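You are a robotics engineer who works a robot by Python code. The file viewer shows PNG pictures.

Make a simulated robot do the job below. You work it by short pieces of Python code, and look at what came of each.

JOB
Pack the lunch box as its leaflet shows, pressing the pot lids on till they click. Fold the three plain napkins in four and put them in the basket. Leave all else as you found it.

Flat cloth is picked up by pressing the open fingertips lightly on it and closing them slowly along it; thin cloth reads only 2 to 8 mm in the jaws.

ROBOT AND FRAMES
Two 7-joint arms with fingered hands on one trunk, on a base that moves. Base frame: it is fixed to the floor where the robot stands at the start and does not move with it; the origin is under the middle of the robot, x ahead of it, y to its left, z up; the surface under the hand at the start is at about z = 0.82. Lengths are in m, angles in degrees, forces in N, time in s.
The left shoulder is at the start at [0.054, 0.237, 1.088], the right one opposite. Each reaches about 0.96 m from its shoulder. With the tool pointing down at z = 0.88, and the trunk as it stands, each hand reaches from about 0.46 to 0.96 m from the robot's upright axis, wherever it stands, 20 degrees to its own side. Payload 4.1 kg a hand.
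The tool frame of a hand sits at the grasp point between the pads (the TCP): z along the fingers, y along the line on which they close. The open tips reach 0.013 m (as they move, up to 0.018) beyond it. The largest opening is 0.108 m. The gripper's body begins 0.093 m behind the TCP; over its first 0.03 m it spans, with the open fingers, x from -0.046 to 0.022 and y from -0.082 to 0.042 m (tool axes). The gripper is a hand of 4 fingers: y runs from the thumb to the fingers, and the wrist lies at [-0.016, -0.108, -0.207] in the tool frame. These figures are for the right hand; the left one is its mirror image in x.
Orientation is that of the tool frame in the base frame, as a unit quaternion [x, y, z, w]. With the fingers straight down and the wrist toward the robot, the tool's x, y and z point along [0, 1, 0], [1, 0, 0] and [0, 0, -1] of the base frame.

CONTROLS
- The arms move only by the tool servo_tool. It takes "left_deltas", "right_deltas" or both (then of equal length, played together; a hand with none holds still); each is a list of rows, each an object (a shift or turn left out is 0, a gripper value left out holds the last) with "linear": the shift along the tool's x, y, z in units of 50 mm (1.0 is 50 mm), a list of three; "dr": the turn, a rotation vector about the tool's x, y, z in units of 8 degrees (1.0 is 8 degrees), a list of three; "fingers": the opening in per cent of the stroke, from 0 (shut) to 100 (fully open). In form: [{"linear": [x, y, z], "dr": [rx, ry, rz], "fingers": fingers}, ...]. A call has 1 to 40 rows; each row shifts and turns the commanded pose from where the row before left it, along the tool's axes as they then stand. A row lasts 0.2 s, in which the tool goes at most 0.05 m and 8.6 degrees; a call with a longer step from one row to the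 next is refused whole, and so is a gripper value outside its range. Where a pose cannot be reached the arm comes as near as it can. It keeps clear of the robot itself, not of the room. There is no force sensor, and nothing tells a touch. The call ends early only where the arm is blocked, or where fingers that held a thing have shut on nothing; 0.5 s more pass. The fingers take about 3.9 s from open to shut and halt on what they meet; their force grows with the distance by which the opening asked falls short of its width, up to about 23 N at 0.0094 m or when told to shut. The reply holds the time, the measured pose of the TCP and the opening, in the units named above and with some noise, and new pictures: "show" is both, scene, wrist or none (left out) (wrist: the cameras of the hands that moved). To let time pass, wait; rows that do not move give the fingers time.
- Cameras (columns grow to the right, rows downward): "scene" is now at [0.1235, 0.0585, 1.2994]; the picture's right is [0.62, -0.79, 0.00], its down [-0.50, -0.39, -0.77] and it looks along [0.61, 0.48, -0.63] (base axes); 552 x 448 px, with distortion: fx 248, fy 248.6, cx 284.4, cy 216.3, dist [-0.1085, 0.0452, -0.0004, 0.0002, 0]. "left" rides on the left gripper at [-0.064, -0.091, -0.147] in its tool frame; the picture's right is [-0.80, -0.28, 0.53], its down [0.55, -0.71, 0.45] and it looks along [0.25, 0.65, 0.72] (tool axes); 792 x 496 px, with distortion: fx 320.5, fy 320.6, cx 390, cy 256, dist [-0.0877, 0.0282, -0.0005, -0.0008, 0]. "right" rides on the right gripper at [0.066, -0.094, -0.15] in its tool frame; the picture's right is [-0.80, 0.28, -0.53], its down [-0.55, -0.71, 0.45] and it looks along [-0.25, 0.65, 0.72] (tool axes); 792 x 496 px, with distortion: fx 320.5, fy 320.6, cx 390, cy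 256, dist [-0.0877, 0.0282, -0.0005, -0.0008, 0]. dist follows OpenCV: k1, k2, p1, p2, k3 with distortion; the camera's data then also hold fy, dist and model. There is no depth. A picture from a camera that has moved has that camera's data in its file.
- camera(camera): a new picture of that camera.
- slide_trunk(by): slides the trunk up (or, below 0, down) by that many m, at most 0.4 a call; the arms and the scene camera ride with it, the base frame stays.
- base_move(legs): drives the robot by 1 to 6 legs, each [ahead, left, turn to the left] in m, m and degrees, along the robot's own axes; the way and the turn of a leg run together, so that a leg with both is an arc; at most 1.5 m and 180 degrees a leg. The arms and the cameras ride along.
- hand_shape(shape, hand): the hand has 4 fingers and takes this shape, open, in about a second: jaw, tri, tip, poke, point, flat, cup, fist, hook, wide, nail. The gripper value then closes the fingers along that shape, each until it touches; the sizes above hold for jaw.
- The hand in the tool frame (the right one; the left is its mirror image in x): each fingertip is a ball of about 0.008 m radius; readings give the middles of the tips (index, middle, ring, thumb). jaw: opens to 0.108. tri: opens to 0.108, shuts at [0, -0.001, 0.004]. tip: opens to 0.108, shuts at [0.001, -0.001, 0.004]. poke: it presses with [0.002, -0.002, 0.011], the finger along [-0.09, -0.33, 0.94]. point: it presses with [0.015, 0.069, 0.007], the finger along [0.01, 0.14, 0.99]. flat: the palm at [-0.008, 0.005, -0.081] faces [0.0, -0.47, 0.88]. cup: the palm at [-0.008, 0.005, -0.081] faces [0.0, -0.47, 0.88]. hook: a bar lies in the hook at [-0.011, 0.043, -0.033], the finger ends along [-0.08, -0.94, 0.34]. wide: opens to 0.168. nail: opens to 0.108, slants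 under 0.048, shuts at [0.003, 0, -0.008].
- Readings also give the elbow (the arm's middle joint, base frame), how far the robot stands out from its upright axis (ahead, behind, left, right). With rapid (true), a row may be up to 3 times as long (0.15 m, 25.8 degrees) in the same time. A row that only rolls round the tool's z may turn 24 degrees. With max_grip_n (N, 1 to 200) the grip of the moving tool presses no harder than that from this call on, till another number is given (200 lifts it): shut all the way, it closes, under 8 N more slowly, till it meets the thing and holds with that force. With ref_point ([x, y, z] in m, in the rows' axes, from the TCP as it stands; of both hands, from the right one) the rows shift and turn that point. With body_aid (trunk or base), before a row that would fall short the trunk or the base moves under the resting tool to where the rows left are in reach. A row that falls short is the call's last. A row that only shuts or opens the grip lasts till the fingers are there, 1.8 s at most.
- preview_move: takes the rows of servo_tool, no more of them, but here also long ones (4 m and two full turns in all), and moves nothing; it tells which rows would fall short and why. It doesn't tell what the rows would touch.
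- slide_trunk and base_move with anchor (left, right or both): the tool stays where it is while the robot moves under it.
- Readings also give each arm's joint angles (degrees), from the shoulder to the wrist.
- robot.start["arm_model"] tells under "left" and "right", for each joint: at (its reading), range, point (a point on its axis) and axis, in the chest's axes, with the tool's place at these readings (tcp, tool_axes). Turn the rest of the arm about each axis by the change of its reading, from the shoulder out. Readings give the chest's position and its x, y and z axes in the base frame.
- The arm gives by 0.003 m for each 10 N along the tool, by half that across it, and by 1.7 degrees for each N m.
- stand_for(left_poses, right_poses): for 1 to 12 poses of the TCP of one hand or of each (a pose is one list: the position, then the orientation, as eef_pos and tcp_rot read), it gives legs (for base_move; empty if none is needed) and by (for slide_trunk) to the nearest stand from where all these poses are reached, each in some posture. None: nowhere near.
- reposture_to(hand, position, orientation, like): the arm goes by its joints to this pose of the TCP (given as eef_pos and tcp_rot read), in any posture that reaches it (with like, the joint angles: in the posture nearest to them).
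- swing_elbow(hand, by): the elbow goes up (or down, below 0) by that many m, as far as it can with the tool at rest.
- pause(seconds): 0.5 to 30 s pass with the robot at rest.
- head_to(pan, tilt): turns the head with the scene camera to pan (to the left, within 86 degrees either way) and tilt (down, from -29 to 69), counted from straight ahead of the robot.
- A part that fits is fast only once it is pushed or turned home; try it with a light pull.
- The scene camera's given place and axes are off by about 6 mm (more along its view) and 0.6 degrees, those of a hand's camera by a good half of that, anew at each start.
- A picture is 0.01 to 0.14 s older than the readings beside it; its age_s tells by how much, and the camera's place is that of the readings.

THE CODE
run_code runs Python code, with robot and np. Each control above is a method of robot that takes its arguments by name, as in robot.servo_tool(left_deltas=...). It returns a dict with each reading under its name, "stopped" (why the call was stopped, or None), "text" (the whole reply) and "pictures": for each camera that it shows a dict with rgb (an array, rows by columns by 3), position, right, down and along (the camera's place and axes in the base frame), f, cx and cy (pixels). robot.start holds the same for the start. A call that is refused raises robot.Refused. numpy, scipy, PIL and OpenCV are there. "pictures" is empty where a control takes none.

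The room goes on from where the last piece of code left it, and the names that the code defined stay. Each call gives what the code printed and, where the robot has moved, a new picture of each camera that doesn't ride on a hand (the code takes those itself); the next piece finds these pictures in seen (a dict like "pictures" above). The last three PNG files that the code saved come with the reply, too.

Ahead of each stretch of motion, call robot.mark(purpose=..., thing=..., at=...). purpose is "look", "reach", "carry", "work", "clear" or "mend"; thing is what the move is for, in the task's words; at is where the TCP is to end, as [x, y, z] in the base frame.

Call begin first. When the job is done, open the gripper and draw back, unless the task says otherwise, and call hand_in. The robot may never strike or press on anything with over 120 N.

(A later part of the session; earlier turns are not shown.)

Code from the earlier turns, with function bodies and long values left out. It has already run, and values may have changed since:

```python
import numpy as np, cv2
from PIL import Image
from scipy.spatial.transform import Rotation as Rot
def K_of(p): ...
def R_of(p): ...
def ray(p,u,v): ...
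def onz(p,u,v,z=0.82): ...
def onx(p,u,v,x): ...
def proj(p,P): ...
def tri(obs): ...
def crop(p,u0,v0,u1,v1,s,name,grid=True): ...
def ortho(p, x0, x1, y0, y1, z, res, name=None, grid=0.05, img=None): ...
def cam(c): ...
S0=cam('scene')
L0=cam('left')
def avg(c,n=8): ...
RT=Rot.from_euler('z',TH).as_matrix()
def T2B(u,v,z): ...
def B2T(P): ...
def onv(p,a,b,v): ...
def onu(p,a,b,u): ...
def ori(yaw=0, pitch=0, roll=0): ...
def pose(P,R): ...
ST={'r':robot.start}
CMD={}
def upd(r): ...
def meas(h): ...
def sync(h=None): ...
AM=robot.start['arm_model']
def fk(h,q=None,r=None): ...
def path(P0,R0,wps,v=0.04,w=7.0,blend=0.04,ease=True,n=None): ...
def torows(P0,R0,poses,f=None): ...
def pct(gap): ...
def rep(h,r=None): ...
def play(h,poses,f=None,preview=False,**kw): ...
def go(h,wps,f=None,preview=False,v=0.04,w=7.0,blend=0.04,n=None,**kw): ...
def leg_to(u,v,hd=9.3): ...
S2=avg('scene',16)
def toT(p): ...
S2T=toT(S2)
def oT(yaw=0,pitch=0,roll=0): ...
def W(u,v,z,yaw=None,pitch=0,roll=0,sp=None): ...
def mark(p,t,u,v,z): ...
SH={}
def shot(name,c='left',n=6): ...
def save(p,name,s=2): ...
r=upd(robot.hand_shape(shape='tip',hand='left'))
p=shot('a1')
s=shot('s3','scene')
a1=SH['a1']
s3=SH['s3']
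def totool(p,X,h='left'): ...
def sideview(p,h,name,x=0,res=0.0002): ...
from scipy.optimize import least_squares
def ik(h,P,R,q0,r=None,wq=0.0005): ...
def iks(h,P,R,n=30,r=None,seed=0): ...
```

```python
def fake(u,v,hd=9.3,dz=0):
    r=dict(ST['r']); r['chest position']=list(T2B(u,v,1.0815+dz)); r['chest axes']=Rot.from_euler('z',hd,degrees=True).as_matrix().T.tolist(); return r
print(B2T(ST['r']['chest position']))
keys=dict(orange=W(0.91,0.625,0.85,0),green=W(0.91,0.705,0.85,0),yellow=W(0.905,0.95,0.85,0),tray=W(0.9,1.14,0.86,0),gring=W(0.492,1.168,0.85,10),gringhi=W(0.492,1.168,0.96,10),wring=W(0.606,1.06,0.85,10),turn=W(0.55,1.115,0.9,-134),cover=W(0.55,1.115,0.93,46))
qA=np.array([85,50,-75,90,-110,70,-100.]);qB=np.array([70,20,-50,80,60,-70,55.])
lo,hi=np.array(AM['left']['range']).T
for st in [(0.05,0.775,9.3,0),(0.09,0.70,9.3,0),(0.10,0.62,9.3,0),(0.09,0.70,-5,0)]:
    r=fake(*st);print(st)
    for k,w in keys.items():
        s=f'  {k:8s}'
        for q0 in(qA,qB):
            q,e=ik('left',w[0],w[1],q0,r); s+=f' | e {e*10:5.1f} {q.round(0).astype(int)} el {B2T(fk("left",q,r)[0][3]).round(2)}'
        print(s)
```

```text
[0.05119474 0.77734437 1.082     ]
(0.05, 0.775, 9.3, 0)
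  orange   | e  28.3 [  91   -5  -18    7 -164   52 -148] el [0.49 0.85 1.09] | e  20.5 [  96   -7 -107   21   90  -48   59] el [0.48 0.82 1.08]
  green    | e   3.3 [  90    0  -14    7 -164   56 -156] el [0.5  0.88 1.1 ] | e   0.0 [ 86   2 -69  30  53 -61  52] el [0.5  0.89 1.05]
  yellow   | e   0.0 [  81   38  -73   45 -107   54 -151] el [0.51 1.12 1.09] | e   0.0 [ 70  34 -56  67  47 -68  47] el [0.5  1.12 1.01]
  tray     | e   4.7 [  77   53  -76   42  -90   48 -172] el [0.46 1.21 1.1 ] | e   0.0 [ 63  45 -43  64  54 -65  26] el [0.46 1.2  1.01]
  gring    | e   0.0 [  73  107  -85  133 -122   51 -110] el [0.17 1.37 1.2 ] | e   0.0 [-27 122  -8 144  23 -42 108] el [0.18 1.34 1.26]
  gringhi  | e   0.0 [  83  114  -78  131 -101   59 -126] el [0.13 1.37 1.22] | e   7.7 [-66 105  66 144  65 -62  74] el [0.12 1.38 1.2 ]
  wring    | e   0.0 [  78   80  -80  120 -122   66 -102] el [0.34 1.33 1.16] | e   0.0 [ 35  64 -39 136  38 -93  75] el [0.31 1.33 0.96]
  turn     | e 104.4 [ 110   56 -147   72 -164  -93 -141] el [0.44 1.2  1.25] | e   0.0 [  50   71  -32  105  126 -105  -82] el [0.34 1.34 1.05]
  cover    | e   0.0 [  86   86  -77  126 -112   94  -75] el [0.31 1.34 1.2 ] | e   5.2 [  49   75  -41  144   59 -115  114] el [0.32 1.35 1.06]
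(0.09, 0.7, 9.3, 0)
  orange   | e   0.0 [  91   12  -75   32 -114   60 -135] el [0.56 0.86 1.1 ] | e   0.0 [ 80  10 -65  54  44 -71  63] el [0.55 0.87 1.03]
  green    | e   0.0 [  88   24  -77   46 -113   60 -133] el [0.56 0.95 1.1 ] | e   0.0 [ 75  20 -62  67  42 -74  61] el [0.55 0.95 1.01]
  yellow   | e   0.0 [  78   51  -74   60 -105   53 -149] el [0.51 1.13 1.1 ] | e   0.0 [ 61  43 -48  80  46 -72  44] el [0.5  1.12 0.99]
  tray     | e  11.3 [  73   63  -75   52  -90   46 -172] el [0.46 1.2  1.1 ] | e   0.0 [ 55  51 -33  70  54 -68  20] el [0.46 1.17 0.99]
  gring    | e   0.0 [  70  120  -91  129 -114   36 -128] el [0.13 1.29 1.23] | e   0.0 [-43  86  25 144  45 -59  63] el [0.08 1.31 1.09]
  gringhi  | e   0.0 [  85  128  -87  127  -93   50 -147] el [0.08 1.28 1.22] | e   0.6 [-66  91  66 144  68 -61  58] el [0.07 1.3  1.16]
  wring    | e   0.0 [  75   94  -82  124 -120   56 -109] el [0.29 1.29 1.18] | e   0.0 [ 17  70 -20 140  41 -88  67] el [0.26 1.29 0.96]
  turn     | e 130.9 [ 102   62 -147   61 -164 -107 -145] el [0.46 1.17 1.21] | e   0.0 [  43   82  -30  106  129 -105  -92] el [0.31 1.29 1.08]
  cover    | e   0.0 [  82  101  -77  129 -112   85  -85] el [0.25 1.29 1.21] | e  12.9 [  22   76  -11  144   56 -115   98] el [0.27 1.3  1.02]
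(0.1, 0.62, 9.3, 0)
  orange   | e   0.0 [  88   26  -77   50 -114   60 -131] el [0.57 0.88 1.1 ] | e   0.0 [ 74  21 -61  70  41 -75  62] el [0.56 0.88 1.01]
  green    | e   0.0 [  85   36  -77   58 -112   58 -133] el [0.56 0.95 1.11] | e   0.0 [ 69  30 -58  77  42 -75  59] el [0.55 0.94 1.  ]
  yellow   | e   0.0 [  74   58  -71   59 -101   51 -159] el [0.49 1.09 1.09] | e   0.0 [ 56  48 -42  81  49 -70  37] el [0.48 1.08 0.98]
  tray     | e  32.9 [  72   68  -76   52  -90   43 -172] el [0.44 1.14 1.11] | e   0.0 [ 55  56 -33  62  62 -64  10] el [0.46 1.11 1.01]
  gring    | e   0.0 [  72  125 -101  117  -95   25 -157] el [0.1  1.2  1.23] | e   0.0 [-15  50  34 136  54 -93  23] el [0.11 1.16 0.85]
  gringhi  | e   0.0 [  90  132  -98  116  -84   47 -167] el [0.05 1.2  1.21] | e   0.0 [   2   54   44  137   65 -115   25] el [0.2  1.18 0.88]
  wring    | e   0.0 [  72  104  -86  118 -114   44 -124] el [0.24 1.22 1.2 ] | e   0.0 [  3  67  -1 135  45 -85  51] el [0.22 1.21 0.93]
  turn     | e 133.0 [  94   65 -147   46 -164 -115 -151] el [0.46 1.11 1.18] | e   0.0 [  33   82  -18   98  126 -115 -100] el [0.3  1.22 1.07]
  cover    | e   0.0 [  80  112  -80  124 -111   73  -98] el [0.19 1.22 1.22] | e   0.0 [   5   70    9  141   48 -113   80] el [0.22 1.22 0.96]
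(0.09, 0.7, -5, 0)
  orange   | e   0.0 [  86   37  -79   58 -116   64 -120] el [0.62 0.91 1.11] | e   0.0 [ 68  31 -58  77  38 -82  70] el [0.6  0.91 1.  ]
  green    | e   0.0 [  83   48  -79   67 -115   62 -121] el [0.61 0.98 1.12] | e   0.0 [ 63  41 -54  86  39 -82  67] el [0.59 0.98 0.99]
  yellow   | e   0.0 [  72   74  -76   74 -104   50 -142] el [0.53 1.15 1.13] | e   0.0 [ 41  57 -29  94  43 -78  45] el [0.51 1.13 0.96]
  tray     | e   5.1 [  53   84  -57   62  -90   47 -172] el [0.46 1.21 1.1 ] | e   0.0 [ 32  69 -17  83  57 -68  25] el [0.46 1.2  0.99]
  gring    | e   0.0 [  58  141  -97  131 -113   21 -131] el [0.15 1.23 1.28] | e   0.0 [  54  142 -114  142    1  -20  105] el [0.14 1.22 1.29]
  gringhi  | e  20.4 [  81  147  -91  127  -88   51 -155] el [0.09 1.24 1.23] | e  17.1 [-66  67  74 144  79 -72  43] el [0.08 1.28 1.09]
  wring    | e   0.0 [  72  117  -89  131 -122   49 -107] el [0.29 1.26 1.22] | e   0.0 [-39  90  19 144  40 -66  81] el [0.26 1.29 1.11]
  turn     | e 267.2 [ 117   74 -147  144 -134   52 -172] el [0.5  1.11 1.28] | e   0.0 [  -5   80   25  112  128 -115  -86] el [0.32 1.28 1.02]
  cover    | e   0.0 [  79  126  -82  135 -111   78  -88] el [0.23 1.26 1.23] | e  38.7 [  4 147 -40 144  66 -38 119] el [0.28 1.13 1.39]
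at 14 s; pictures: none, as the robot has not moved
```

```python
for z in(0.1,0.2,0.3): print('base corner',z,[onz(a1,u,v,z).round(3) for u,v in[(762,399),(745,490)]],'rel',[ (onz(L0,u,v,z)).round(3) for u,v in[(737,300),(736,380)]])
print('shelf front',[tri([(S0,435,381),(L0,775,46)]),tri([(S0,420,391),(L0,752,99)]),tri([(S0,397,425),(L0,741,176)])])
print([B2T(tri(o)[0]).round(3) for o in([(S0,435,381),(L0,775,46)],[(S0,420,391),(L0,752,99)],[(S0,397,425),(L0,741,176)])])
keysR=dict(orange=W(0.91,0.625,0.85,0),green=W(0.91,0.705,0.85,0),purple=W(0.91,0.87,0.85,10),yellow=W(0.905,0.95,0.85,10),yellowhi=W(0.905,0.95,0.91,10),gring=W(0.492,1.168,0.85,10),gringhi=W(0.492,1.168,0.96,10),wring=W(0.606,1.06,0.85,10),cover0=W(0.76,1.15,0.85,-10),cover=W(0.55,1.115,0.93,46))
for st in [(0.05,0.777,9.3,0),(0.09,0.84,9.3,0),(0.09,0.84,19.3,0),(0.09,0.80,19.3,0),(0.10,0.88,9.3,0)]:
    r=fake(*st);print(st)
    for k,w in keysR.items():
        s=f'  {k:8s}'
        for q0 in(qA,qB):
            q,e=ik('right',w[0],w[1],q0,r); s+=f' | e {e*10:5.1f} {q.round(0).astype(int)} el {B2T(fk("right",q,r)[0][3]).round(2)}'
        print(s)
    w=keys['tray'];q,e=ik('left',w[0],w[1],qB,r);print('  left tray',round(e*10,1),q.round(0))
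```

```text
21, 0.936, 0.2  ]), array([0.203, 1.055, 0.2  ])] rel [array([0.244, 0.179, 0.2  ]), array([0.119, 0.301, 0.2  ])]
base corner 0.3 [array([0.32 , 0.967, 0.3  ]), array([0.215, 1.073, 0.3  ])] rel [array([0.229, 0.222, 0.3  ]), array([0.117, 0.33 , 0.3  ])]
shelf front [(array([ 0.60523641, -0.16818574,  0.4260603 ]), [array([-0.3,  1.7]), array([-2.5, -1.1])]), (array([ 0.60636892, -0.16644814,  0.29728795]), [array([-0.7,  2.9]), array([-3.9, -2.2])]), (array([ 0.56531339, -0.18739601,  0.01319408]), [array([-0.5,  1.7]), array([-2.1, -1.3])])]
[array([ 0.57 , -0.264,  0.426]), array([ 0.571, -0.262,  0.297]), array([ 0.528, -0.276,  0.013])]
(0.05, 0.777, 9.3, 0)
  orange   | e   0.0 [  83   34  -73   42 -107   55 -151] el [0.51 0.45 1.09] | e   0.0 [ 72  31 -58  64  47 -67  48] el [0.5  0.45 1.02]
  green    | e   0.0 [  86   25  -73   36 -110   56 -147] el [0.52 0.51 1.09] | e   0.0 [ 75  23 -61  58  46 -68  52] el [0.51 0.51 1.02]
  purple   | e   9.0 [  89   -1   -8    7 -164   52 -167] el [0.5  0.67 1.09] | e   1.2 [ 94  -2 -97  21  89 -48  39] el [0.49 0.7  1.08]
  yellow   | e  31.6 [  90   -6  -12    7 -164   48 -159] el [0.49 0.7  1.09] | e  23.6 [  96   -8 -104   21   90  -44   49] el [0.47 0.73 1.07]
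  yellowhi | e  29.8 [  95   -5   -9    7 -164   53 -161] el [0.49 0.7  1.12] | e  22.1 [100  -6 -98  21  90 -49  46] el [0.47 0.73 1.11]
  gring    | e   0.0 [ 107  -19  -76   53 -119   80  -94] el [0.42 0.81 1.12] | e   0.0 [103 -17 -84  75  58 -85 108] el [0.43 0.8  1.1 ]
  gringhi  | e   0.0 [ 118  -14  -70   52 -110   84  -98] el [0.41 0.8  1.19] | e   0.0 [105 -16 -68  75  57 -97  99] el [0.43 0.8  1.13]
  wring    | e   0.0 [ 100    0  -79   65 -120   76  -99] el [0.49 0.7  1.13] | e   0.0 [ 88  -1 -79  85  46 -88  95] el [0.49 0.68 1.05]
  cover0   | e  56.1 [  97  -23  -31   12 -164   63 -115] el [0.42 0.81 1.09] | e  48.9 [ 104  -23 -105   28   80  -59   92] el [0.41 0.82 1.08]
  cover    | e   0.0 [ 104    2  -73   67 -106   62 -134] el [0.49 0.69 1.16] | e   0.0 [ 91  -1 -68  89  53 -77  62] el [0.49 0.69 1.07]
  left tray 0.0 [ 63.  45. -43.  64.  53. -65.  26.]
(0.09, 0.84, 9.3, 0)
  orange   | e   0.0 [  80   47  -75   58 -107   54 -146] el [0.52 0.43 1.1 ] | e   0.0 [ 64  40 -52  79  45 -72  48] el [0.51 0.44 0.99]
  green    | e   0.0 [  83   39  -76   57 -111   57 -139] el [0.54 0.48 1.1 ] | e   0.0 [ 68  34 -57  77  44 -73  55] el [0.53 0.49 1.  ]
  purple   | e   0.0 [  87   20  -74   41 -110   56 -146] el [0.56 0.61 1.09] | e   0.0 [ 76  17 -62  63  46 -68  52] el [0.55 0.61 1.02]
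  yellow   | e   0.0 [  90    8  -72   27 -111   56 -148] el [0.55 0.7  1.09] | e   0.0 [ 82   7 -65  50  47 -66  53] el [0.55 0.69 1.03]
  yellowhi | e   0.0 [  95    9  -70   27 -109   60 -149] el [0.55 0.7  1.12] | e   0.0 [ 86   8 -63  52  50 -70  52] el [0.55 0.68 1.07]
  gring    | e   0.0 [ 108  -10  -80   75 -116   84  -80] el [0.49 0.83 1.15] | e   0.0 [ 92 -11 -81  95  49 -99 113] el [0.5  0.81 1.06]
  gringhi  | e   0.0 [124  -3 -80  74 -99  80 -84] el [0.46 0.82 1.26] | e   0.0 [  99   -9  -67   96   56 -107  108] el [0.5  0.81 1.11]
  wring    | e   0.0 [  98    9  -80   85 -121   81  -90] el [0.55 0.71 1.14] | e   0.0 [ 80   6 -76 103  40 -99  98] el [0.54 0.69 1.01]
  cover0   | e   4.8 [  98  -23  -30   12 -164   74 -117] el [0.45 0.87 1.09] | e   0.0 [ 97 -22 -81  29  58 -76  86] el [0.45 0.87 1.07]
  cover    | e   0.0 [ 102   11  -73   87 -110   66 -123] el [0.55 0.7  1.17] | e   0.0 [ 83   4 -65 106  49 -87  67] el [0.55 0.7  1.04]
  left tray 0.0 [ 59.  47. -44.  81.  48. -71.  39.]
(0.09, 0.84, 19.3, 0)
  orange   | e   0.0 [  76   63  -76   70 -107   54 -139] el [0.54 0.41 1.11] | e   0.0 [ 51  51 -40  89  43 -77  49] el [0.53 0.43 0.97]
  green    | e   0.0 [  80   56  -78   69 -111   57 -131] el [0.57 0.46 1.12] | e   0.0 [ 58  46 -48  89  41 -78  57] el [0.55 0.47 0.98]
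  purple   | e   0.0 [  84   38  -77   58 -112   58 -135] el [0.6  0.58 1.1 ] | e   0.0 [ 68  32 -58  78  43 -74  57] el [0.59 0.58 1.  ]
  yellow   | e   0.0 [  87   27  -77   48 -113   59 -134] el [0.6  0.65 1.1 ] | e   0.0 [ 73  23 -61  69  42 -74  60] el [0.59 0.65 1.01]
  yellowhi | e   0.0 [  91   29  -75   49 -110   63 -136] el [0.6  0.65 1.13] | e   0.0 [ 78  24 -59  70  46 -78  59] el [0.6  0.65 1.04]
  gring    | e   0.0 [ 105    0  -82   83 -116   88  -73] el [0.53 0.85 1.16] | e   0.0 [  85   -2  -79  103   47 -107  116] el [0.54 0.83 1.03]
  gringhi  | e   0.0 [ 114    5  -76   82 -107   91  -79] el [0.52 0.83 1.23] | e   0.0 [  94   -1  -67  103   56 -114  113] el [0.54 0.83 1.1 ]
  wring    | e   0.0 [  95   20  -81   94 -122   85  -83] el [0.59 0.72 1.14] | e   0.0 [  72   14  -71  111   37 -107   99] el [0.58 0.7  0.98]
  cover0   | e   0.0 [  98   -2  -79   35 -120   79 -100] el [0.53 0.85 1.11] | e   0.0 [ 84  -4 -68  55  39 -92  93] el [0.53 0.83 1.03]
  cover    | e   0.0 [ 100   22  -75   95 -112   69 -116] el [0.59 0.71 1.18] | e   0.0 [ 78  14 -63 115  47 -94  71] el [0.58 0.72 1.02]
  left tray 0.0 [ 69.  33. -53.  68.  51. -66.  36.]
(0.09, 0.8, 19.3, 0)
  orange   | e   0.0 [  78   60  -77   70 -110   55 -135] el [0.55 0.4  1.12] | e   0.0 [ 55  49 -44  89  42 -78  53] el [0.54 0.41 0.98]
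  green    | e   0.0 [  82   51  -78   68 -113   59 -128] el [0.58 0.45 1.12] | e   0.0 [ 61  43 -51  87  41 -79  60] el [0.56 0.45 0.99]
  purple   | e   0.0 [  86   32  -77   53 -112   58 -135] el [0.6  0.58 1.1 ] | e   0.0 [ 71  28 -59  73  42 -74  58] el [0.59 0.57 1.  ]
  yellow   | e   0.0 [  88   21  -76   41 -113   59 -136] el [0.6  0.66 1.1 ] | e   0.0 [ 76  17 -63  62  43 -72  60] el [0.59 0.65 1.02]
  yellowhi | e   0.0 [  92   22  -74   41 -111   63 -138] el [0.6  0.65 1.13] | e   0.0 [ 81  19 -61  63  46 -76  59] el [0.59 0.65 1.05]
  gring    | e   0.0 [ 104   -6  -80   73 -117   88  -78] el [0.51 0.83 1.14] | e   0.0 [  91   -6  -81   94   51 -101  116] el [0.52 0.82 1.06]
  gringhi  | e   0.0 [ 116    0  -76   72 -106   89  -83] el [0.5  0.82 1.22] | e   0.0 [  99   -4  -69   94   58 -107  112] el [0.52 0.82 1.12]
  wring    | e   0.0 [  97   14  -81   86 -121   84  -85] el [0.58 0.71 1.14] | e   0.0 [  75   10  -72  104   38 -104   99] el [0.57 0.7  0.99]
  cover0   | e   0.0 [ 101  -17  -73    6 -121   72 -113] el [0.46 0.88 1.1 ] | e   0.0 [ 91 -13 -74  37  48 -83  91] el [0.49 0.85 1.05]
  cover    | e   0.0 [ 101   16  -75   88 -112   69 -118] el [0.58 0.71 1.17] | e   0.0 [ 80   9 -64 107  46 -92  70] el [0.57 0.71 1.03]
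  left tray 0.0 [ 69.  36. -52.  66.  53. -65.  32.]
(0.1, 0.88, 9.3, 0)
  orange   | e   0.0 [  78   52  -74   61 -106   53 -148] el [0.52 0.44 1.1 ] | e   0.0 [ 61  44 -49  82  46 -72  45] el [0.5  0.45 0.99]
  green    | e   0.0 [  82   45  -76   61 -110   56 -140] el [0.54 0.49 1.1 ] | e   0.0 [ 65  38 -54  81  44 -74  53] el [0.53 0.49 0.99]
  purple   | e   0.0 [  86   27  -75   50 -110   56 -144] el [0.57 0.6  1.09] | e   0.0 [ 73  23 -61  71  45 -71  52] el [0.56 0.6  1.01]
  yellow   | e   0.0 [  89   17  -75   41 -111   57 -142] el [0.57 0.68 1.09] | e   0.0 [ 78  14 -63  62  44 -70  55] el [0.56 0.67 1.02]
  yellowhi | e   0.0 [  93   18  -73   41 -109   61 -144] el [0.57 0.68 1.12] | e   0.0 [ 82  15 -61  64  48 -74  54] el [0.57 0.67 1.05]
  gring    | e   0.0 [ 106   -5  -79   85 -118   88  -76] el [0.52 0.84 1.15] | e   0.0 [  88   -7  -80  105   48 -104  115] el [0.53 0.82 1.04]
  gringhi  | e   0.0 [ 115    0  -72   85 -108   91  -81] el [0.51 0.83 1.22] | e   0.0 [  98   -5  -68  106   58 -110  112] el [0.53 0.83 1.11]
  wring    | e   0.0 [  97   14  -80   94 -122   82  -87] el [0.57 0.71 1.14] | e   0.0 [  73    9  -72  111   36 -104   95] el [0.55 0.7  0.98]
  cover0   | e   0.0 [ 100  -10  -77   33 -119   76 -103] el [0.51 0.86 1.11] | e   0.0 [ 94  -8 -83  57  56 -83  98] el [0.52 0.84 1.08]
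  cover    | e   0.0 [ 101   16  -74   95 -111   67 -120] el [0.56 0.7  1.18] | e   0.0 [ 80   9 -64 115  48 -91  68] el [0.56 0.71 1.03]
  left tray 0.0 [ 59.  45. -46.  85.  46. -74.  45.]
at 14 s; pictures: none, as the robot has not moved
```

```python
r=fake(0.09,0.84,19.3)
for w in [W(0.60,1.36,1.0,-25),W(0.62,1.34,1.0,-20)]:
  for q0 in([45,50,-30,115,55,-85,30.],[25,50,-10,125,55,-95,30.],[60,60,-50,115,55,-85,30.]):
    q,e=ik('left',w[0],w[1],np.array(q0),r);print(round(e,3),q.round(0)); print((fk('left',q,r)[0]@RT).round(2)[3:].tolist())
q0=np.array(ST['r']['left_joint angles'])
w=W(0.60,1.36,1.0,-25);q1,e=ik('left',w[0],w[1],np.array([45,50,-30,115,55,-85,30.]),r)
for s in np.linspace(0,1,6):
    print(s,(fk('left',q0+(q1-q0)*s)[0]@RT).round(2)[[3,4,5,7]].tolist())
```

```text
0.0 [ 35.  67.   2. 110.  85. -93.   1.]
[[0.24, 1.44, 1.0], [0.32, 1.44, 1.06], [0.51, 1.42, 1.21], [0.54, 1.41, 1.16], [0.6, 1.36, 1.0]]
0.0 [  36.   60.    7.  110.   80. -101.   -1.]
[[0.26, 1.43, 0.97], [0.34, 1.42, 1.04], [0.51, 1.42, 1.21], [0.54, 1.41, 1.16], [0.6, 1.36, 1.0]]
0.0 [ 36.  78.  -9. 110.  92. -80.   1.]
[[0.2, 1.46, 1.06], [0.3, 1.45, 1.11], [0.51, 1.42, 1.21], [0.54, 1.41, 1.16], [0.6, 1.36, 1.0]]
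0.0 [ 38.  67.  -4. 111.  81. -90.   8.]
[[0.25, 1.44, 1.01], [0.34, 1.43, 1.07], [0.52, 1.39, 1.21], [0.55, 1.38, 1.16], [0.62, 1.34, 1.0]]
0.0 [ 39.  59.   3. 111.  75. -99.   7.]
[[0.28, 1.42, 0.97], [0.36, 1.41, 1.04], [0.52, 1.39, 1.21], [0.55, 1.38, 1.16], [0.62, 1.34, 1.0]]
0.0 [ 42.  79. -17. 112.  88. -76.  10.]
[[0.22, 1.46, 1.07], [0.31, 1.44, 1.11], [0.52, 1.39, 1.21], [0.55, 1.38, 1.16], [0.62, 1.34, 1.0]]
0.0 [[-0.05, 1.36, 1.13], [0.06, 1.34, 1.14], [0.29, 1.29, 1.17], [0.4, 1.29, 0.97]]
0.2 [[-0.01, 1.38, 1.06], [0.09, 1.36, 1.09], [0.31, 1.33, 1.16], [0.43, 1.31, 0.95]]
0.4 [[0.05, 1.38, 1.0], [0.15, 1.37, 1.05], [0.36, 1.35, 1.14], [0.47, 1.31, 0.94]]
0.6000000000000001 [[0.13, 1.38, 0.97], [0.22, 1.37, 1.02], [0.42, 1.35, 1.14], [0.53, 1.29, 0.94]]
0.8 [[0.22, 1.37, 0.97], [0.31, 1.35, 1.03], [0.5, 1.32, 1.16], [0.59, 1.25, 0.96]]
1.0 [[0.3, 1.35, 1.0], [0.39, 1.32, 1.06], [0.57, 1.27, 1.21], [0.65, 1.2, 1.0]]
at 14 s; pictures: none, as the robot has not moved
```

```python
r=fake(0.09,0.80,19.3)
w=W(0.62,1.33,1.0,-20);q1,e=ik('left',w[0],w[1],np.array([39,55,3,111,72,-100,7.]),r)
print(q1.round(),(fk('left',q1,r)[0]@RT).round(2)[3:].tolist())
pts,M=fk('left',q1);print(B2T(pts[-1]))
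robot.mark(purpose='reach',thing='lunch box tray',at=[float(x) for x in pts[-1]])
r=upd(robot.reposture_to(hand='left',position=[float(x) for x in pts[-1]],orientation=[float(x) for x in Rot.from_matrix(M).as_quat()],like=[float(x) for x in q1]))
sync('left');rep('left')
p=shot('a2'); save(p,'l.png')
if not r['stopped'] and abs(r['left_joint angles'][0]-q1[0])<30:
    mark('reach','green pot',0.91,0.705,0.85)
    r=upd(robot.base_move(legs=[leg_to(0.09,0.80,19.3)])); sync(); rep('left');rep('right');print(r['robot x, y, heading'],B2T(r['chest position']))
    p=shot('a3'); save(p,'l2.png')
    p=shot('b1','right'); save(p,'r.png')
    s=shot('s4','scene')
```

```text
[  39.   58.    6.  107.   75. -101.    1.] [[0.28, 1.38, 0.97], [0.36, 1.38, 1.04], [0.52, 1.38, 1.21], [0.55, 1.37, 1.16], [0.62, 1.33, 1.0]]
[0.66687449 1.20466698 0.99981844]
left t 18.3 T [0.6672 1.2043 0.9992] err mm [0. 0. 0.] rot err [0. 0. 0.] gap 0.0663 q [38.5, 74.2, -8.3, 108.3, 86.1, -83.2, 5.3] elbow [0.29 1.36 1.04] stopped None
left t 20.1 T [0.6241 1.3299 1.0003] err mm [0. 0. 0.] rot err [0. 0. 0.] gap 0.0663 q [38.5, 74.3, -8.2, 108.3, 86.1, -83.3, 5.2] elbow [0.23 1.42 1.04] stopped None
right t 20.1 T [0.6352 0.5348 1.031 ] err mm [0. 0. 0.] rot err [0. 0. 0.] gap 0.1079 q [78.8, 105.0, -59.9, 121.3, -89.7, 67.0, -138.9] elbow [0.33 0.24 1.22] stopped None
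[-0.0391, 0.8036, 18.9] [0.09497173 0.80148718 1.0805    ]
at 20 s; pictures: scene, l.png, l2.png, r.png
```

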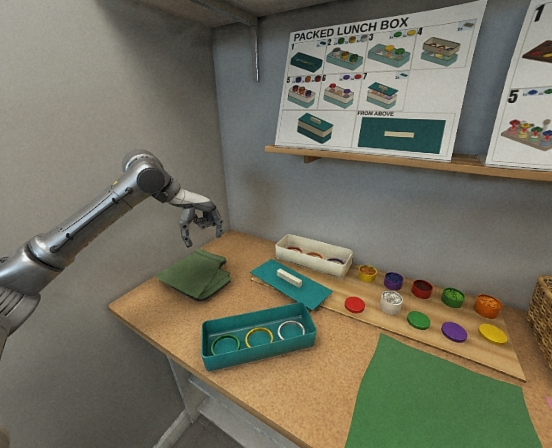

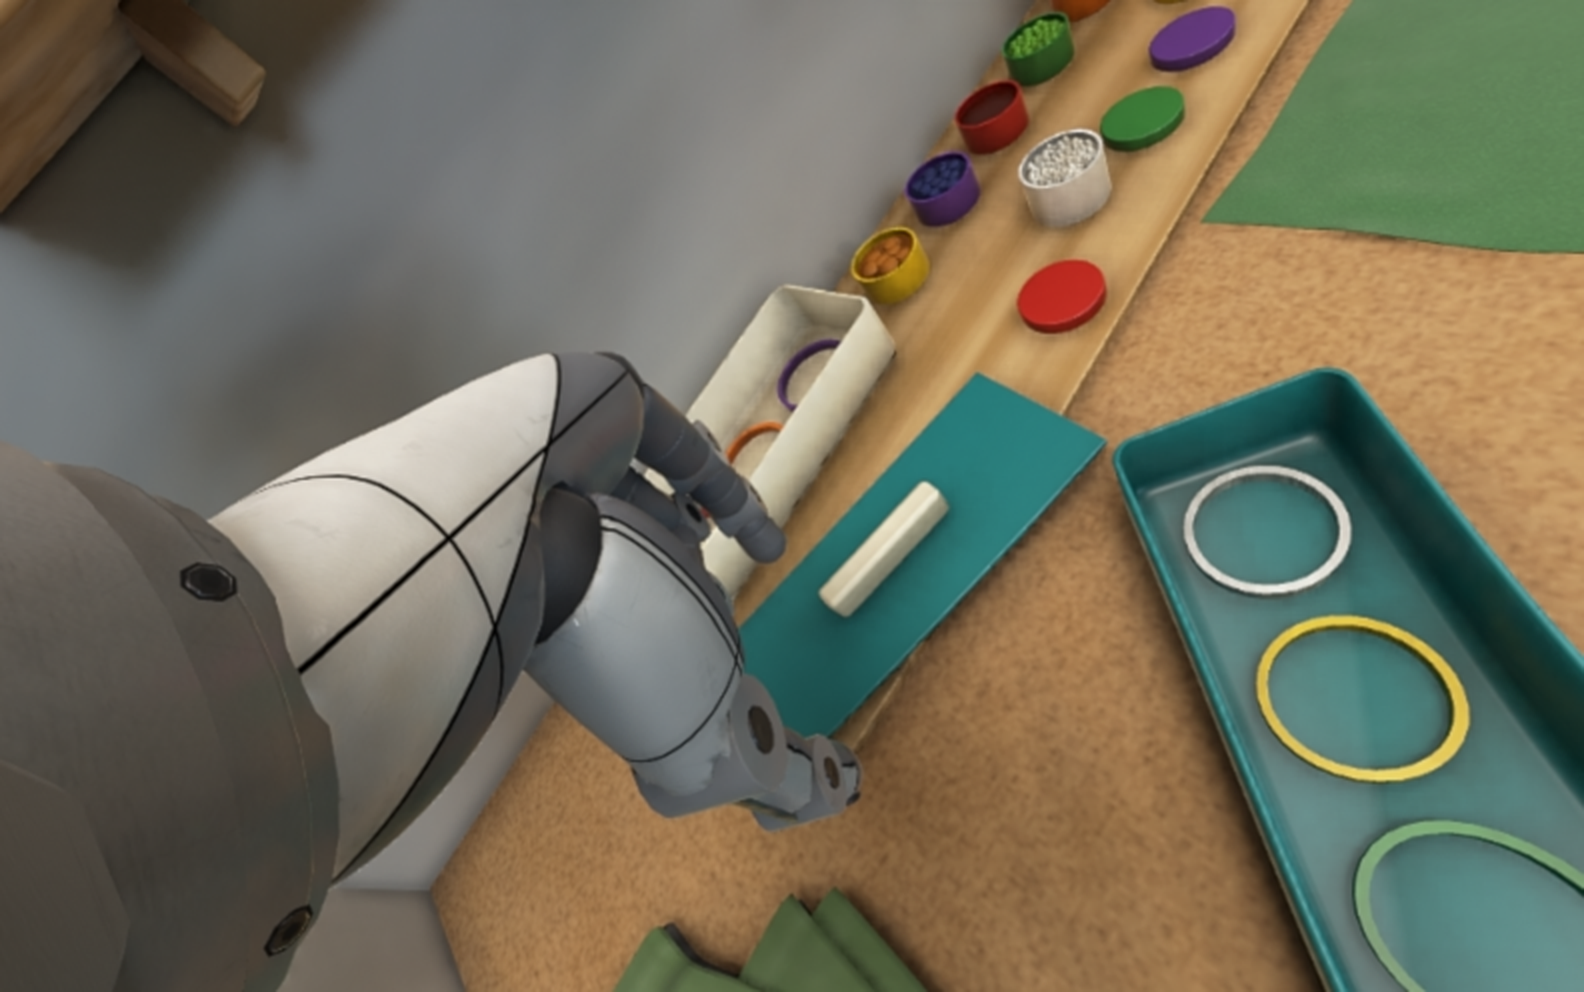

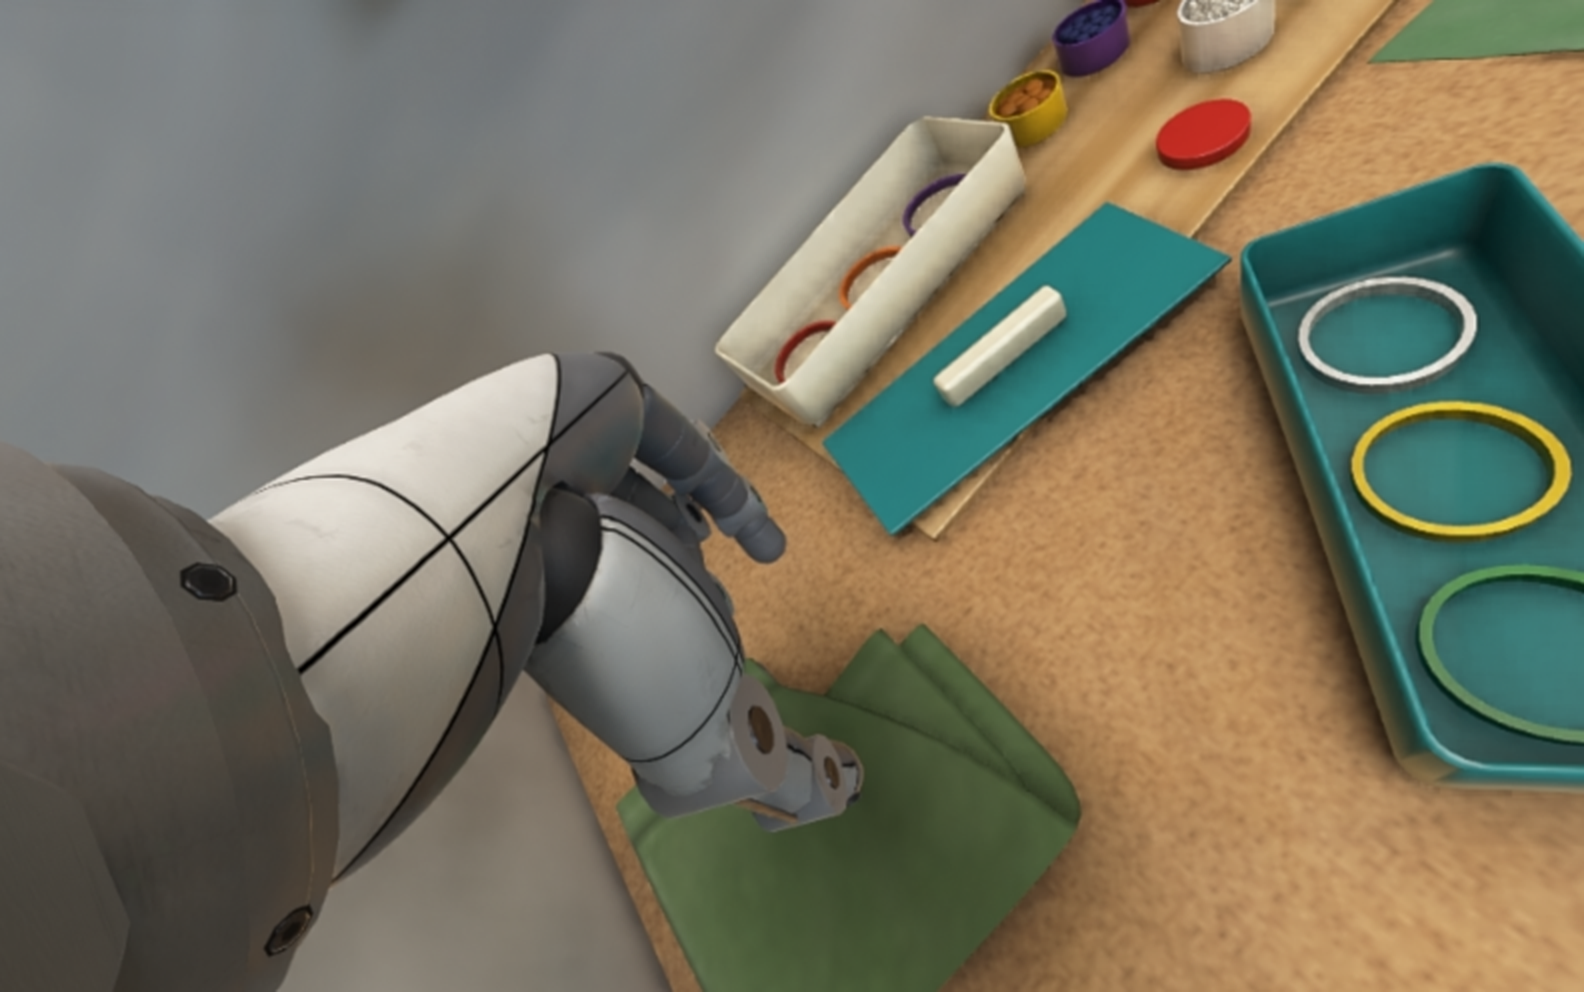

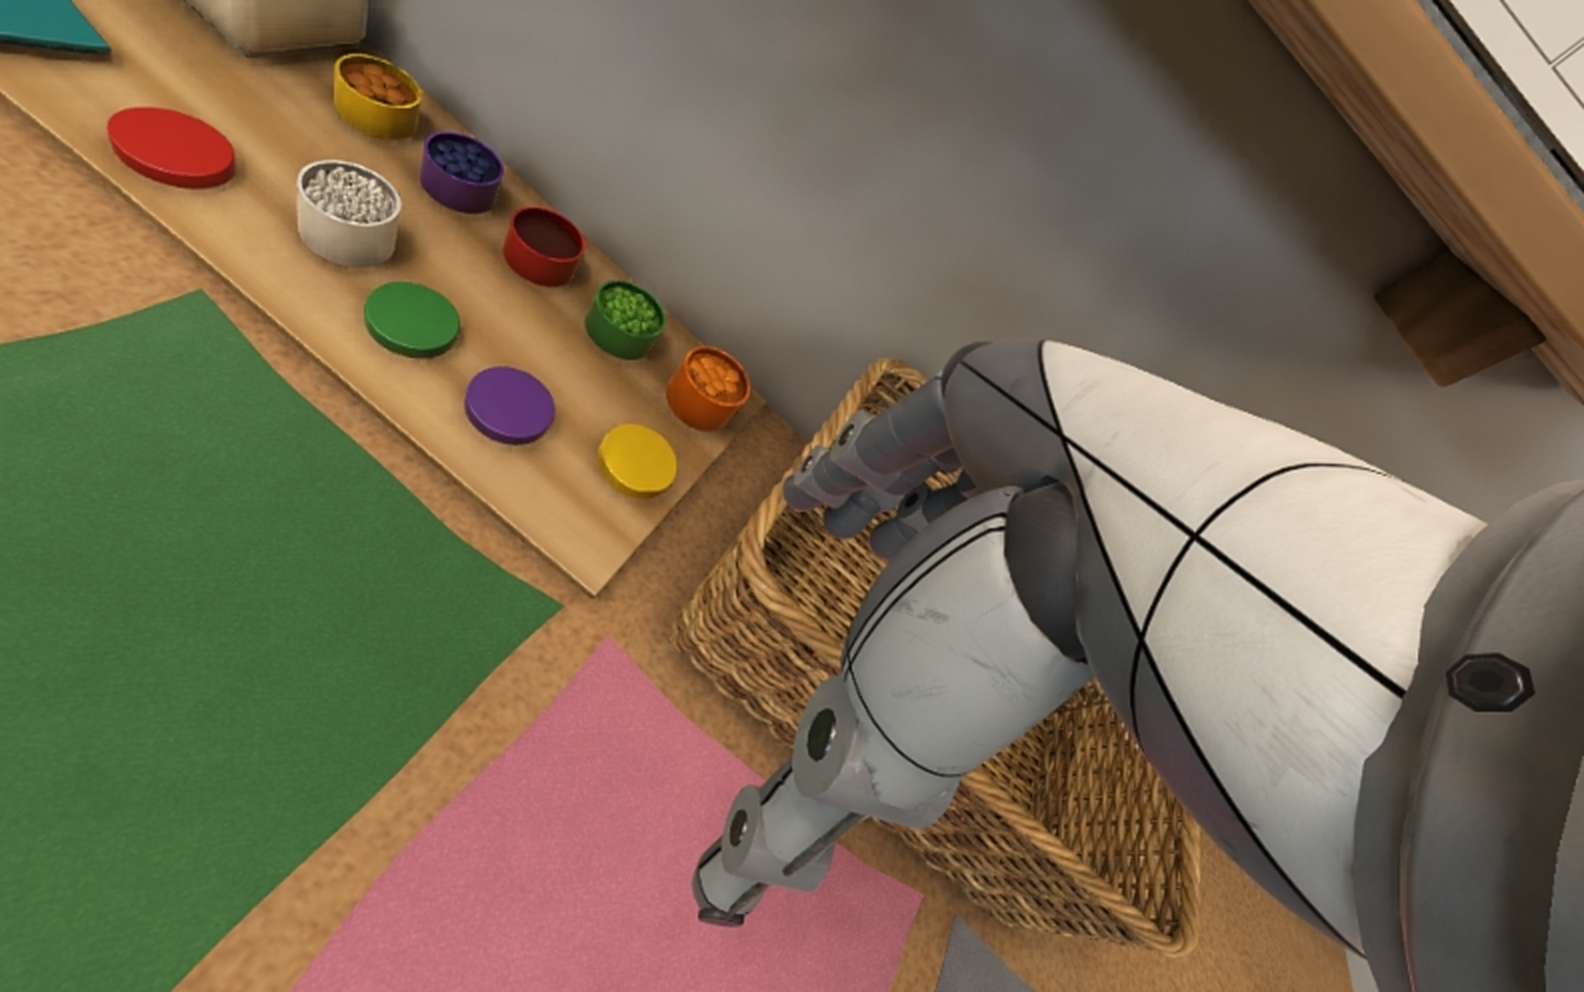

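```python
def play(h,poses,f=None,preview=False,force=False,**kw):
    rows=torows(*CMD[h],poses,f)
    pv=robot.preview_move(**{h+'_deltas':rows})
    if preview: print(pv['text']); return pv
    if 'fall short' in pv['text'] and not force: raise RuntimeError(pv['text'])
    r=upd(robot.servo_tool(**{h+'_deltas':rows},**kw)); CMD[h]=poses[-1]; rep(h)
    if r['stopped']: print(r['text']); sync(h); raise RuntimeError('stopped')
    return r
mark('reach','green pot',0.905,0.705,0.85)
r=upd(robot.hand_shape(shape='tip',hand='right'))
go('right',[W(0.79,0.69,0.95,0)],f=pct(0.068))
p=shot('b2','right'); save(p,'r.png'); print(p['right_tips'])
s=shot('s5','scene')
```

```text
right t 23.1 T [0.7896 0.6903 0.9504] err mm [-0.4  0.3  0.4] rot err [-0.   0.2 -0.2] gap 0.0677 q [82.7, 66.2, -66.4, 98.8, -113.5, 77.5, -116.9] elbow [0.54 0.37 1.16] stopped None
[[-0.0001  0.042   0.0041]
 [-0.0092 -0.004  -0.0502]
 [-0.0266 -0.0066 -0.0602]
 [-0.0039 -0.0423  0.0018]]
at 23 s; pictures: scene, r.png
```

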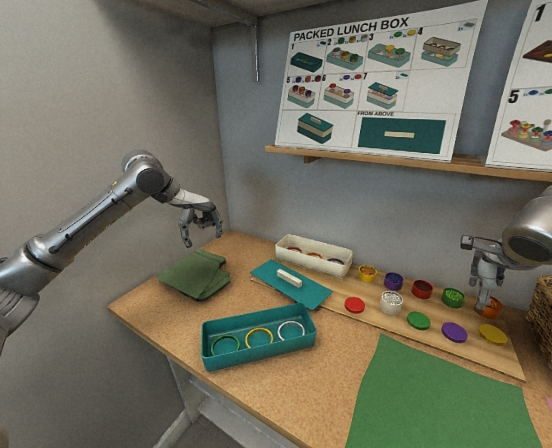

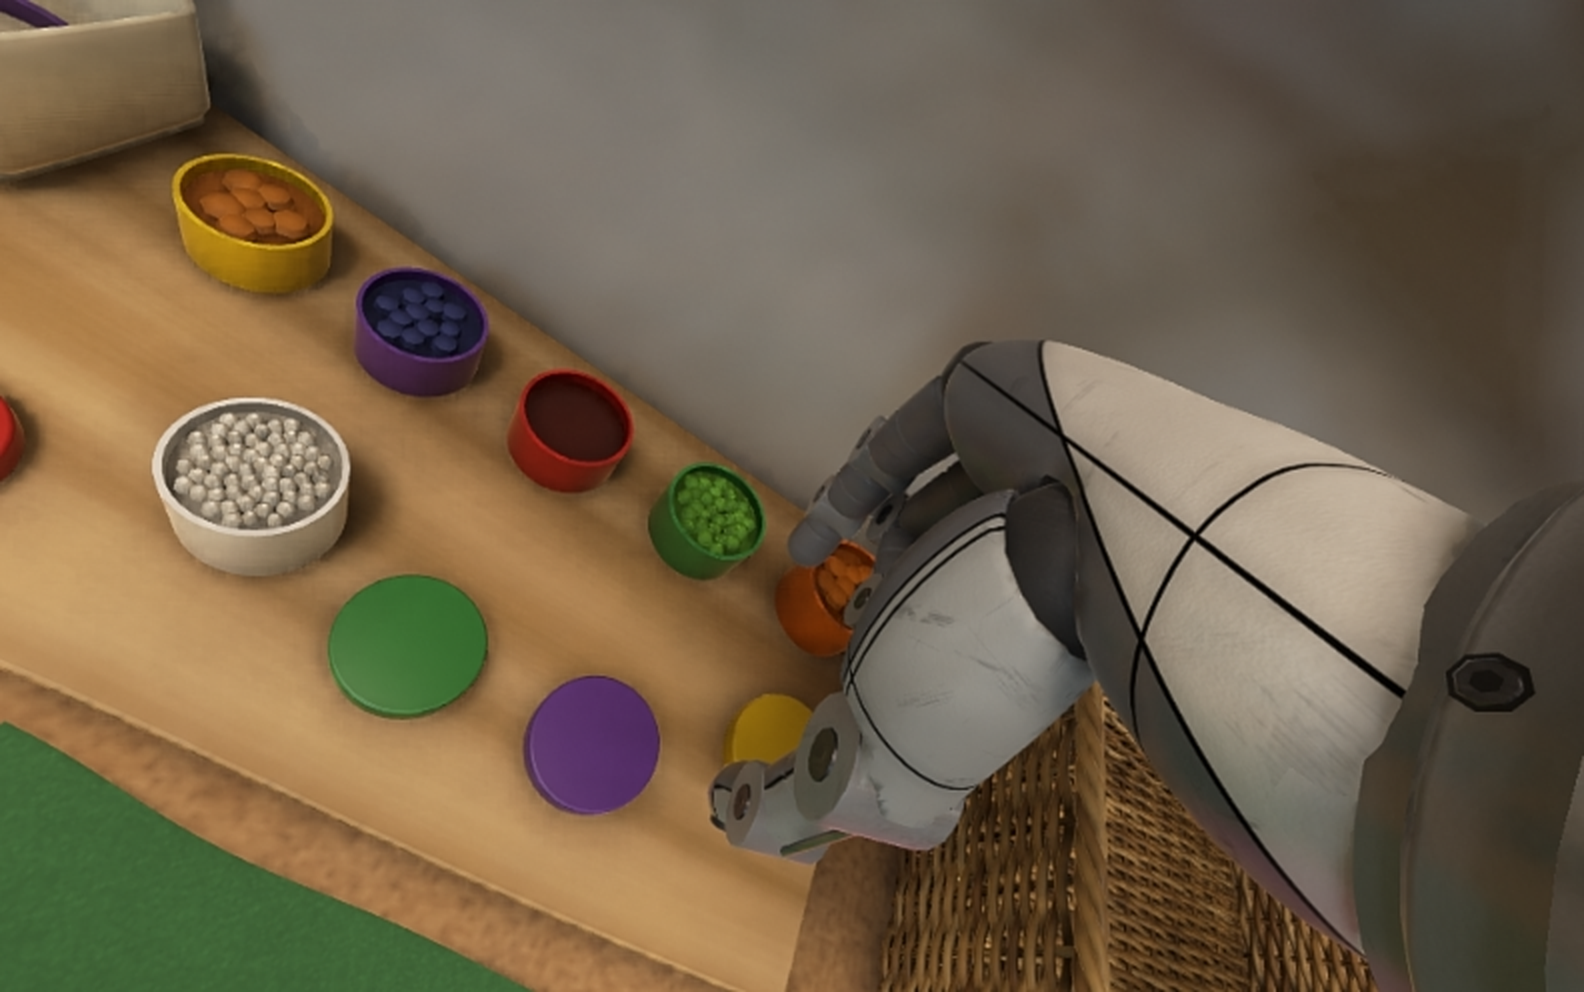

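```python
from scipy.ndimage import map_coordinates, gaussian_filter
CAL={c:np.zeros(6) for c in('left','right','scene')}
IMG={}
def campose(p,cal=None,im=None):
    cal=CAL[p['cam']] if cal is None else cal
    if im is None: im=p.get('im',np.zeros(6))
    R=p.get('_R')
    if R is None: R=p['_R']=R_of(p)
    return p['position']+R@cal[:3]+im[:3], Rot.from_rotvec(im[3:]).as_matrix()@R@Rot.from_rotvec(cal[3:]).as_matrix()
def pj(p,P,pose=None):
    o,R=pose or campose(p); Q=(np.atleast_2d(P)-o)@R
    x=Q[:,0]/Q[:,2];y=Q[:,1]/Q[:,2];k1,k2,p1,p2,k3=p['dist'];r2=x*x+y*y;f=1+k1*r2+k2*r2*r2
    return np.stack([(x*f+2*p1*x*y+p2*(r2+2*x*x))*p['f']+p['cx'],(y*f+p1*(r2+2*y*y)+2*p2*x*y)*p['fy']+p['cy']],1)
def C(p):
    if isinstance(p,str): p=SH[p]
    q=dict(p);o,R=campose(p);q['position']=o;q['right'],q['down'],q['along']=R.T;return q
def lab(p):
    if '_lab' not in p:
        L=cv2.cvtColor(p['rgb'].astype('f4')/255,cv2.COLOR_RGB2Lab); p['_lab']=L
    return p['_lab']
def profile(p,uv,n,ts,wl):
    L=lab(p);pts=uv[:,None,:]+n[:,None,:]*ts[None,:,None]
    return np.stack([map_coordinates(L[...,k],[pts[...,1],pts[...,0]],order=1,mode='nearest')*(wl if k==0 else 1) for k in range(3)],-1)
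def edges(p,uv,n,k=2.5,wl=0.6):
    ts=np.arange(-k-1,k+1.01,0.25);pr=profile(p,uv,n,ts,wl)
    g=np.linalg.norm(pr[:,6:]-pr[:,:-6],axis=2);t=ts[3:-3]
    g=gaussian_filter(g,(0,1.5))
    i=np.argmax(g*np.exp(-0.5*(t/(k*1.3))**2),1);ok=(i>0)&(i<len(t)-1);i=np.clip(i,1,len(t)-2);j=np.arange(len(i))
    for _ in range(4):
        i=np.clip(i+np.where(g[j,i+1]>g[j,i],1,np.where(g[j,i-1]>g[j,i],-1,0)),1,len(t)-2)
    a,b,c=g[j,i-1],g[j,i],g[j,i+1];ok&=(b>=a)&(b>=c)
    return t[i]+0.25*np.clip(0.5*(a-c)/np.minimum(a-2*b+c,-1e-6),-1,1),b,ok
# parameters by name
PAR={};PRI={}
def par(n,v,s): PAR[n]=v;PRI[n]=(v,s)
OBJ={}
def cyl(name,u,v,kind,zb):
    par(name+'.u',u,0.02);par(name+'.v',v,0.02);OBJ[name]=dict(kind=kind,zb=zb)
def geom(name,G):
    o=OBJ[name];k=o['kind'];zb=sum(G[z] for z in o['zb'].split('+'))
    return G[name+'.u'],G[name+'.v'],zb,zb+G[k+'.h'],G.get(k+'.rb',G[k+'.r']),G[k+'.r'],G.get(k+'.ri')
def samples(name,p,N=48):
    u,v,zb,zt,rb,rt,ri=geom(name,PAR);o,_=campose(p);ph=np.linspace(0,2*np.pi,N,endpoint=False)
    rad=np.stack([np.cos(ph),np.sin(ph)],1);d=o[:2]-[u,v]
    face=rad@d-rt-(o[2]-zt)*(rt-rb)/(zt-zb)
    S=[(a,int(f<=0),0) for a,f in zip(ph,face)]
    if ri: S+=[(a,int(f>=0),1) for a,f in zip(ph,rad@d-ri)]
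    return np.array(S)
def spts(name,S,G,dph=0,dr=0):
    u,v,zb,zt,rb,rt,ri=geom(name,G);top=S[:,1]>0
    r=np.where(S[:,2]>0,ri or 0,np.where(top,rt,rb))+dr
    return np.stack([u+r*np.cos(S[:,0]+dph),v+r*np.sin(S[:,0]+dph),np.where(top,zt,zb)],1)
def handmask(p):
    m=np.zeros(p['rgb'].shape[:2],'uint8')
    if p['cam']=='left': cv2.fillPoly(m,[np.array([(0,215),(105,250),(275,170),(315,170),(375,225),(398,265),(385,288),(365,290),(378,335),(435,370),(435,410),(380,420),(310,410),(260,345),(170,445),(170,496),(0,496)])],1)
    if p['cam']=='right': cv2.fillPoly(m,[np.array([(792,235),(740,255),(525,165),(480,165),(425,205),(388,265),(398,288),(425,290),(415,340),(348,380),(350,430),(410,438),(485,425),(545,350),(670,480),(670,496),(792,496)])],1)
    return m
def observe(img,name,coarse=0,k=2.5,keep=None,gmin=5):
    p=SH[img];S=samples(name,p);uv=pj(p,spts(name,S,PAR));t=pj(p,spts(name,S,PAR,0.01))-uv
    n=np.stack([t[:,1],-t[:,0]],1);n/=np.linalg.norm(n,axis=1)[:,None]
    H,Wd=p['rgb'].shape[:2];m=handmask(p)
    ok=(uv[:,0]>5)&(uv[:,0]<Wd-6)&(uv[:,1]>5)&(uv[:,1]<H-6)
    ok[ok]&=m[uv[ok,1].astype(int),uv[ok,0].astype(int)]==0
    if keep is not None: ok&=keep(uv,S)
    S,uv,n=S[ok],uv[ok],n[ok]
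    if len(S)<6: return None
    if coarse:
        best=(-1,None)
        for dx in np.arange(-coarse,coarse+.1):
            for dy in np.arange(-coarse,coarse+.1):
                pr=profile(p,uv+[dx,dy],n,np.array([-1.5,1.5]),0.5);s=np.sqrt(np.linalg.norm(pr[:,0]-pr[:,1],axis=1)).mean()
                if s>best[0]: best=(s,np.array([dx,dy]))
        uv=uv+best[1]
    t,g,ok=edges(p,uv,n,k);ok&=g>gmin
    return dict(img=img,name=name,S=S[ok],uv=(uv+n*t[:,None])[ok],n=n[ok])
def resid(o,G,pose): return ((pj(SH[o['img']],spts(o['name'],o['S'],G),pose)-o['uv'])*o['n']).sum(1)
EXTRA=[]
def solve(obs,free=None,cams=(),imgs=(),extra=(),sig=0.6,ims=(0.0005,0.0012)):
    free=list(free if free is not None else PAR);cams=list(cams);imgs=list(imgs)
    x0=np.r_[[PAR[k] for k in free],np.ravel([CAL[c] for c in cams]),np.ravel([SH[i].get('im',np.zeros(6)) for i in imgs])]
    def un(x):
        G=dict(PAR);G.update(zip(free,x));y=x[len(free):].reshape(-1,6)
        cal=dict(CAL);cal.update(zip(cams,y));im=dict(zip(imgs,y[len(cams):]));return G,cal,im
    names=set(o['img'] for o in obs)|set(e[0] for e in extra)
    def f(x):
        G,cal,im=un(x);ps={i:campose(SH[i],cal[SH[i]['cam']],im.get(i)) for i in names}
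        r=np.concatenate([resid(o,G,ps[o['img']])/sig for o in obs]+[np.zeros(0)]);r=np.sign(r)*np.sqrt(2*np.log1p(r*r/2))*0.7
        out=[r,[(G[k]-PRI[k][0])/PRI[k][1] for k in free]]
        for c in cams: out.append(cal[c]/(np.r_[[.003]*3,[.005]*3]*(1.7 if c=='scene' else 1)))
        for i in imgs: out.append(im[i]/(np.r_[[ims[0]]*3,[ims[1]]*3]*SH[i].get('loose',1)))
        for e in extra: out.append(e[1](G,ps[e[0]]))
        return np.concatenate(out)
    s=least_squares(f,x0,x_scale=0.001,max_nfev=25)
    G,cal,im=un(s.x);PAR.update(G);CAL.update(cal)
    for i in imgs: SH[i]['im']=im[i]
    sd=np.sqrt(np.diag(np.linalg.inv(s.jac.T@s.jac)))
    return dict(zip(free,sd)),sd[len(free):]
def overlay(img,names,fn,box=None,s=3,obs=(),pts=None):
    p=SH[img];u0,v0,u1,v1=box or (0,0,p['rgb'].shape[1],p['rgb'].shape[0])
    a=np.array(Image.fromarray(p['rgb'][v0:v1,u0:u1]).resize(((u1-u0)*s,(v1-v0)*s),Image.BICUBIC))
    def dot(uv,c):
        for q in uv:
            if np.all(np.abs(q)<5000): cv2.circle(a,(int(round((q[0]-u0+.5)*s-.5)),int(round((q[1]-v0+.5)*s-.5))),1,c,-1)
    for n in names: dot(pj(p,spts(n,samples(n,p,60),PAR)),(0,255,255))
    for o in obs:
        if o['img']==img: dot(o['uv'],(255,0,255))
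    if pts is not None: dot(pj(p,pts),(255,255,0))
    if fn: Image.fromarray(a).save(fn)
    return a
par('board',0.826,0.004);par('floor',0.824,0.004)
for k,r_,h in[('pot',0.025,0.028),('big',0.027,0.036),('org',0.026,0.036)]: par(k+'.r',r_,0.003);par(k+'.rb',r_-0.001,0.003);par(k+'.h',h,0.006)
par('lid.r',0.027,0.003);par('lid.h',0.008,0.003)
for k in('ring','wring'): par(k+'.r',0.031,0.003);par(k+'.ri',0.027,0.003);par(k+'.h',0.004,0.002)
def init(name,kind,zb,ob):
    X,e=tri([(C(i),u/2,v/2) for i,u,v in ob]);print(name,X.round(4),e);cyl(name,X[0],X[1],kind,zb)
init('yellow','pot','board',[('b1',377,95),('b2',253,222),('a2',890,265)])
init('purple','pot','board',[('b1',461,171),('b2',422,331),('a2',942,188)])
init('red','pot','board',[('b1',544,246),('b2',570,430),('a2',991,116)])
init('green','pot','board',[('b1',625,319),('b2',707,521),('a2',1038,48)])
init('orange','org','board',[('b1',708,388),('b2',832,597)])
init('white','big','board',[('b1',349,212),('b2',252,486),('a2',1064,177)])
init('rlid','lid','board',[('b1',171,147),('a3',1204,133),('a2',1061,296)])
init('glid','lid','board',[('b1',412,318),('b2',408,646),('a2',1143,117)])
init('plid','lid','board',[('b1',510,405),('b2',592,745),('a2',1192,38)])
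init('ylid','lid','board',[('b1',637,458),('s4',984,666)])
init('wring','wring','floor',[('a1',1217,203),('a2',1267,530),('a3',1387,332)])
init('yring','ring','floor',[('a1',1176,317),('a2',1362,698),('a3',1461,470)])
init('gring','ring','floor',[('a1',1128,443),('s4',451,690)])
```

```text
yellow [0.8917 0.9418 0.8431] [array([-0.3, -0.8]), array([1. , 1.2]), array([-0. ,  0.1])]
purple [0.8936 0.8616 0.8419] [array([ 0.5, -0.4]), array([-0.7,  0.8]), array([-0.1,  0.1])]
red [0.8945 0.7815 0.841 ] [array([ 0.3, -0.4]), array([-0.2,  0.7]), array([-0.1,  0.1])]
green [0.8944 0.701  0.841 ] [array([0.4, 0. ]), array([-0.7,  0.3]), array([-0.1, -0.2])]
orange [0.8956 0.6209 0.845 ] [array([ 0.2, -0.1]), array([-0.2,  0.2])]
white [0.792  0.8563 0.8461] [array([-0.6, -1. ]), array([ 2.6, -0.8]), array([1.1, 0.5])]
rlid [0.7541 0.9432 0.8322] [array([ 2. , -1.6]), array([0.9, 0.2]), array([1.2, 0.9])]
glid [0.7738 0.782  0.8314] [array([ 0.3, -0.1]), array([ 0.2, -1.2]), array([0.9, 0. ])]
plid [0.7745 0.701  0.8303] [array([0.4, 0.1]), array([-0.4, -1.5]), array([ 1. , -0.2])]
ylid [0.8089 0.6234 0.841 ] [array([ 1. , -4.4]), array([1.3, 2.8])]
wring [0.6008 1.0492 0.8253] [array([ 1.1, -1.1]), array([0.1, 1. ]), array([-0.9,  0.4])]
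yring [0.5455 1.1045 0.825 ] [array([ 1.6, -1.1]), array([0.1, 1.7]), array([-1.4,  0.3])]
gring [0.4879 1.1628 0.8344] [array([-0.9, -1.3]), array([-0.3,  0.7])]
at 23 s; pictures: none, as the robot has not moved
```

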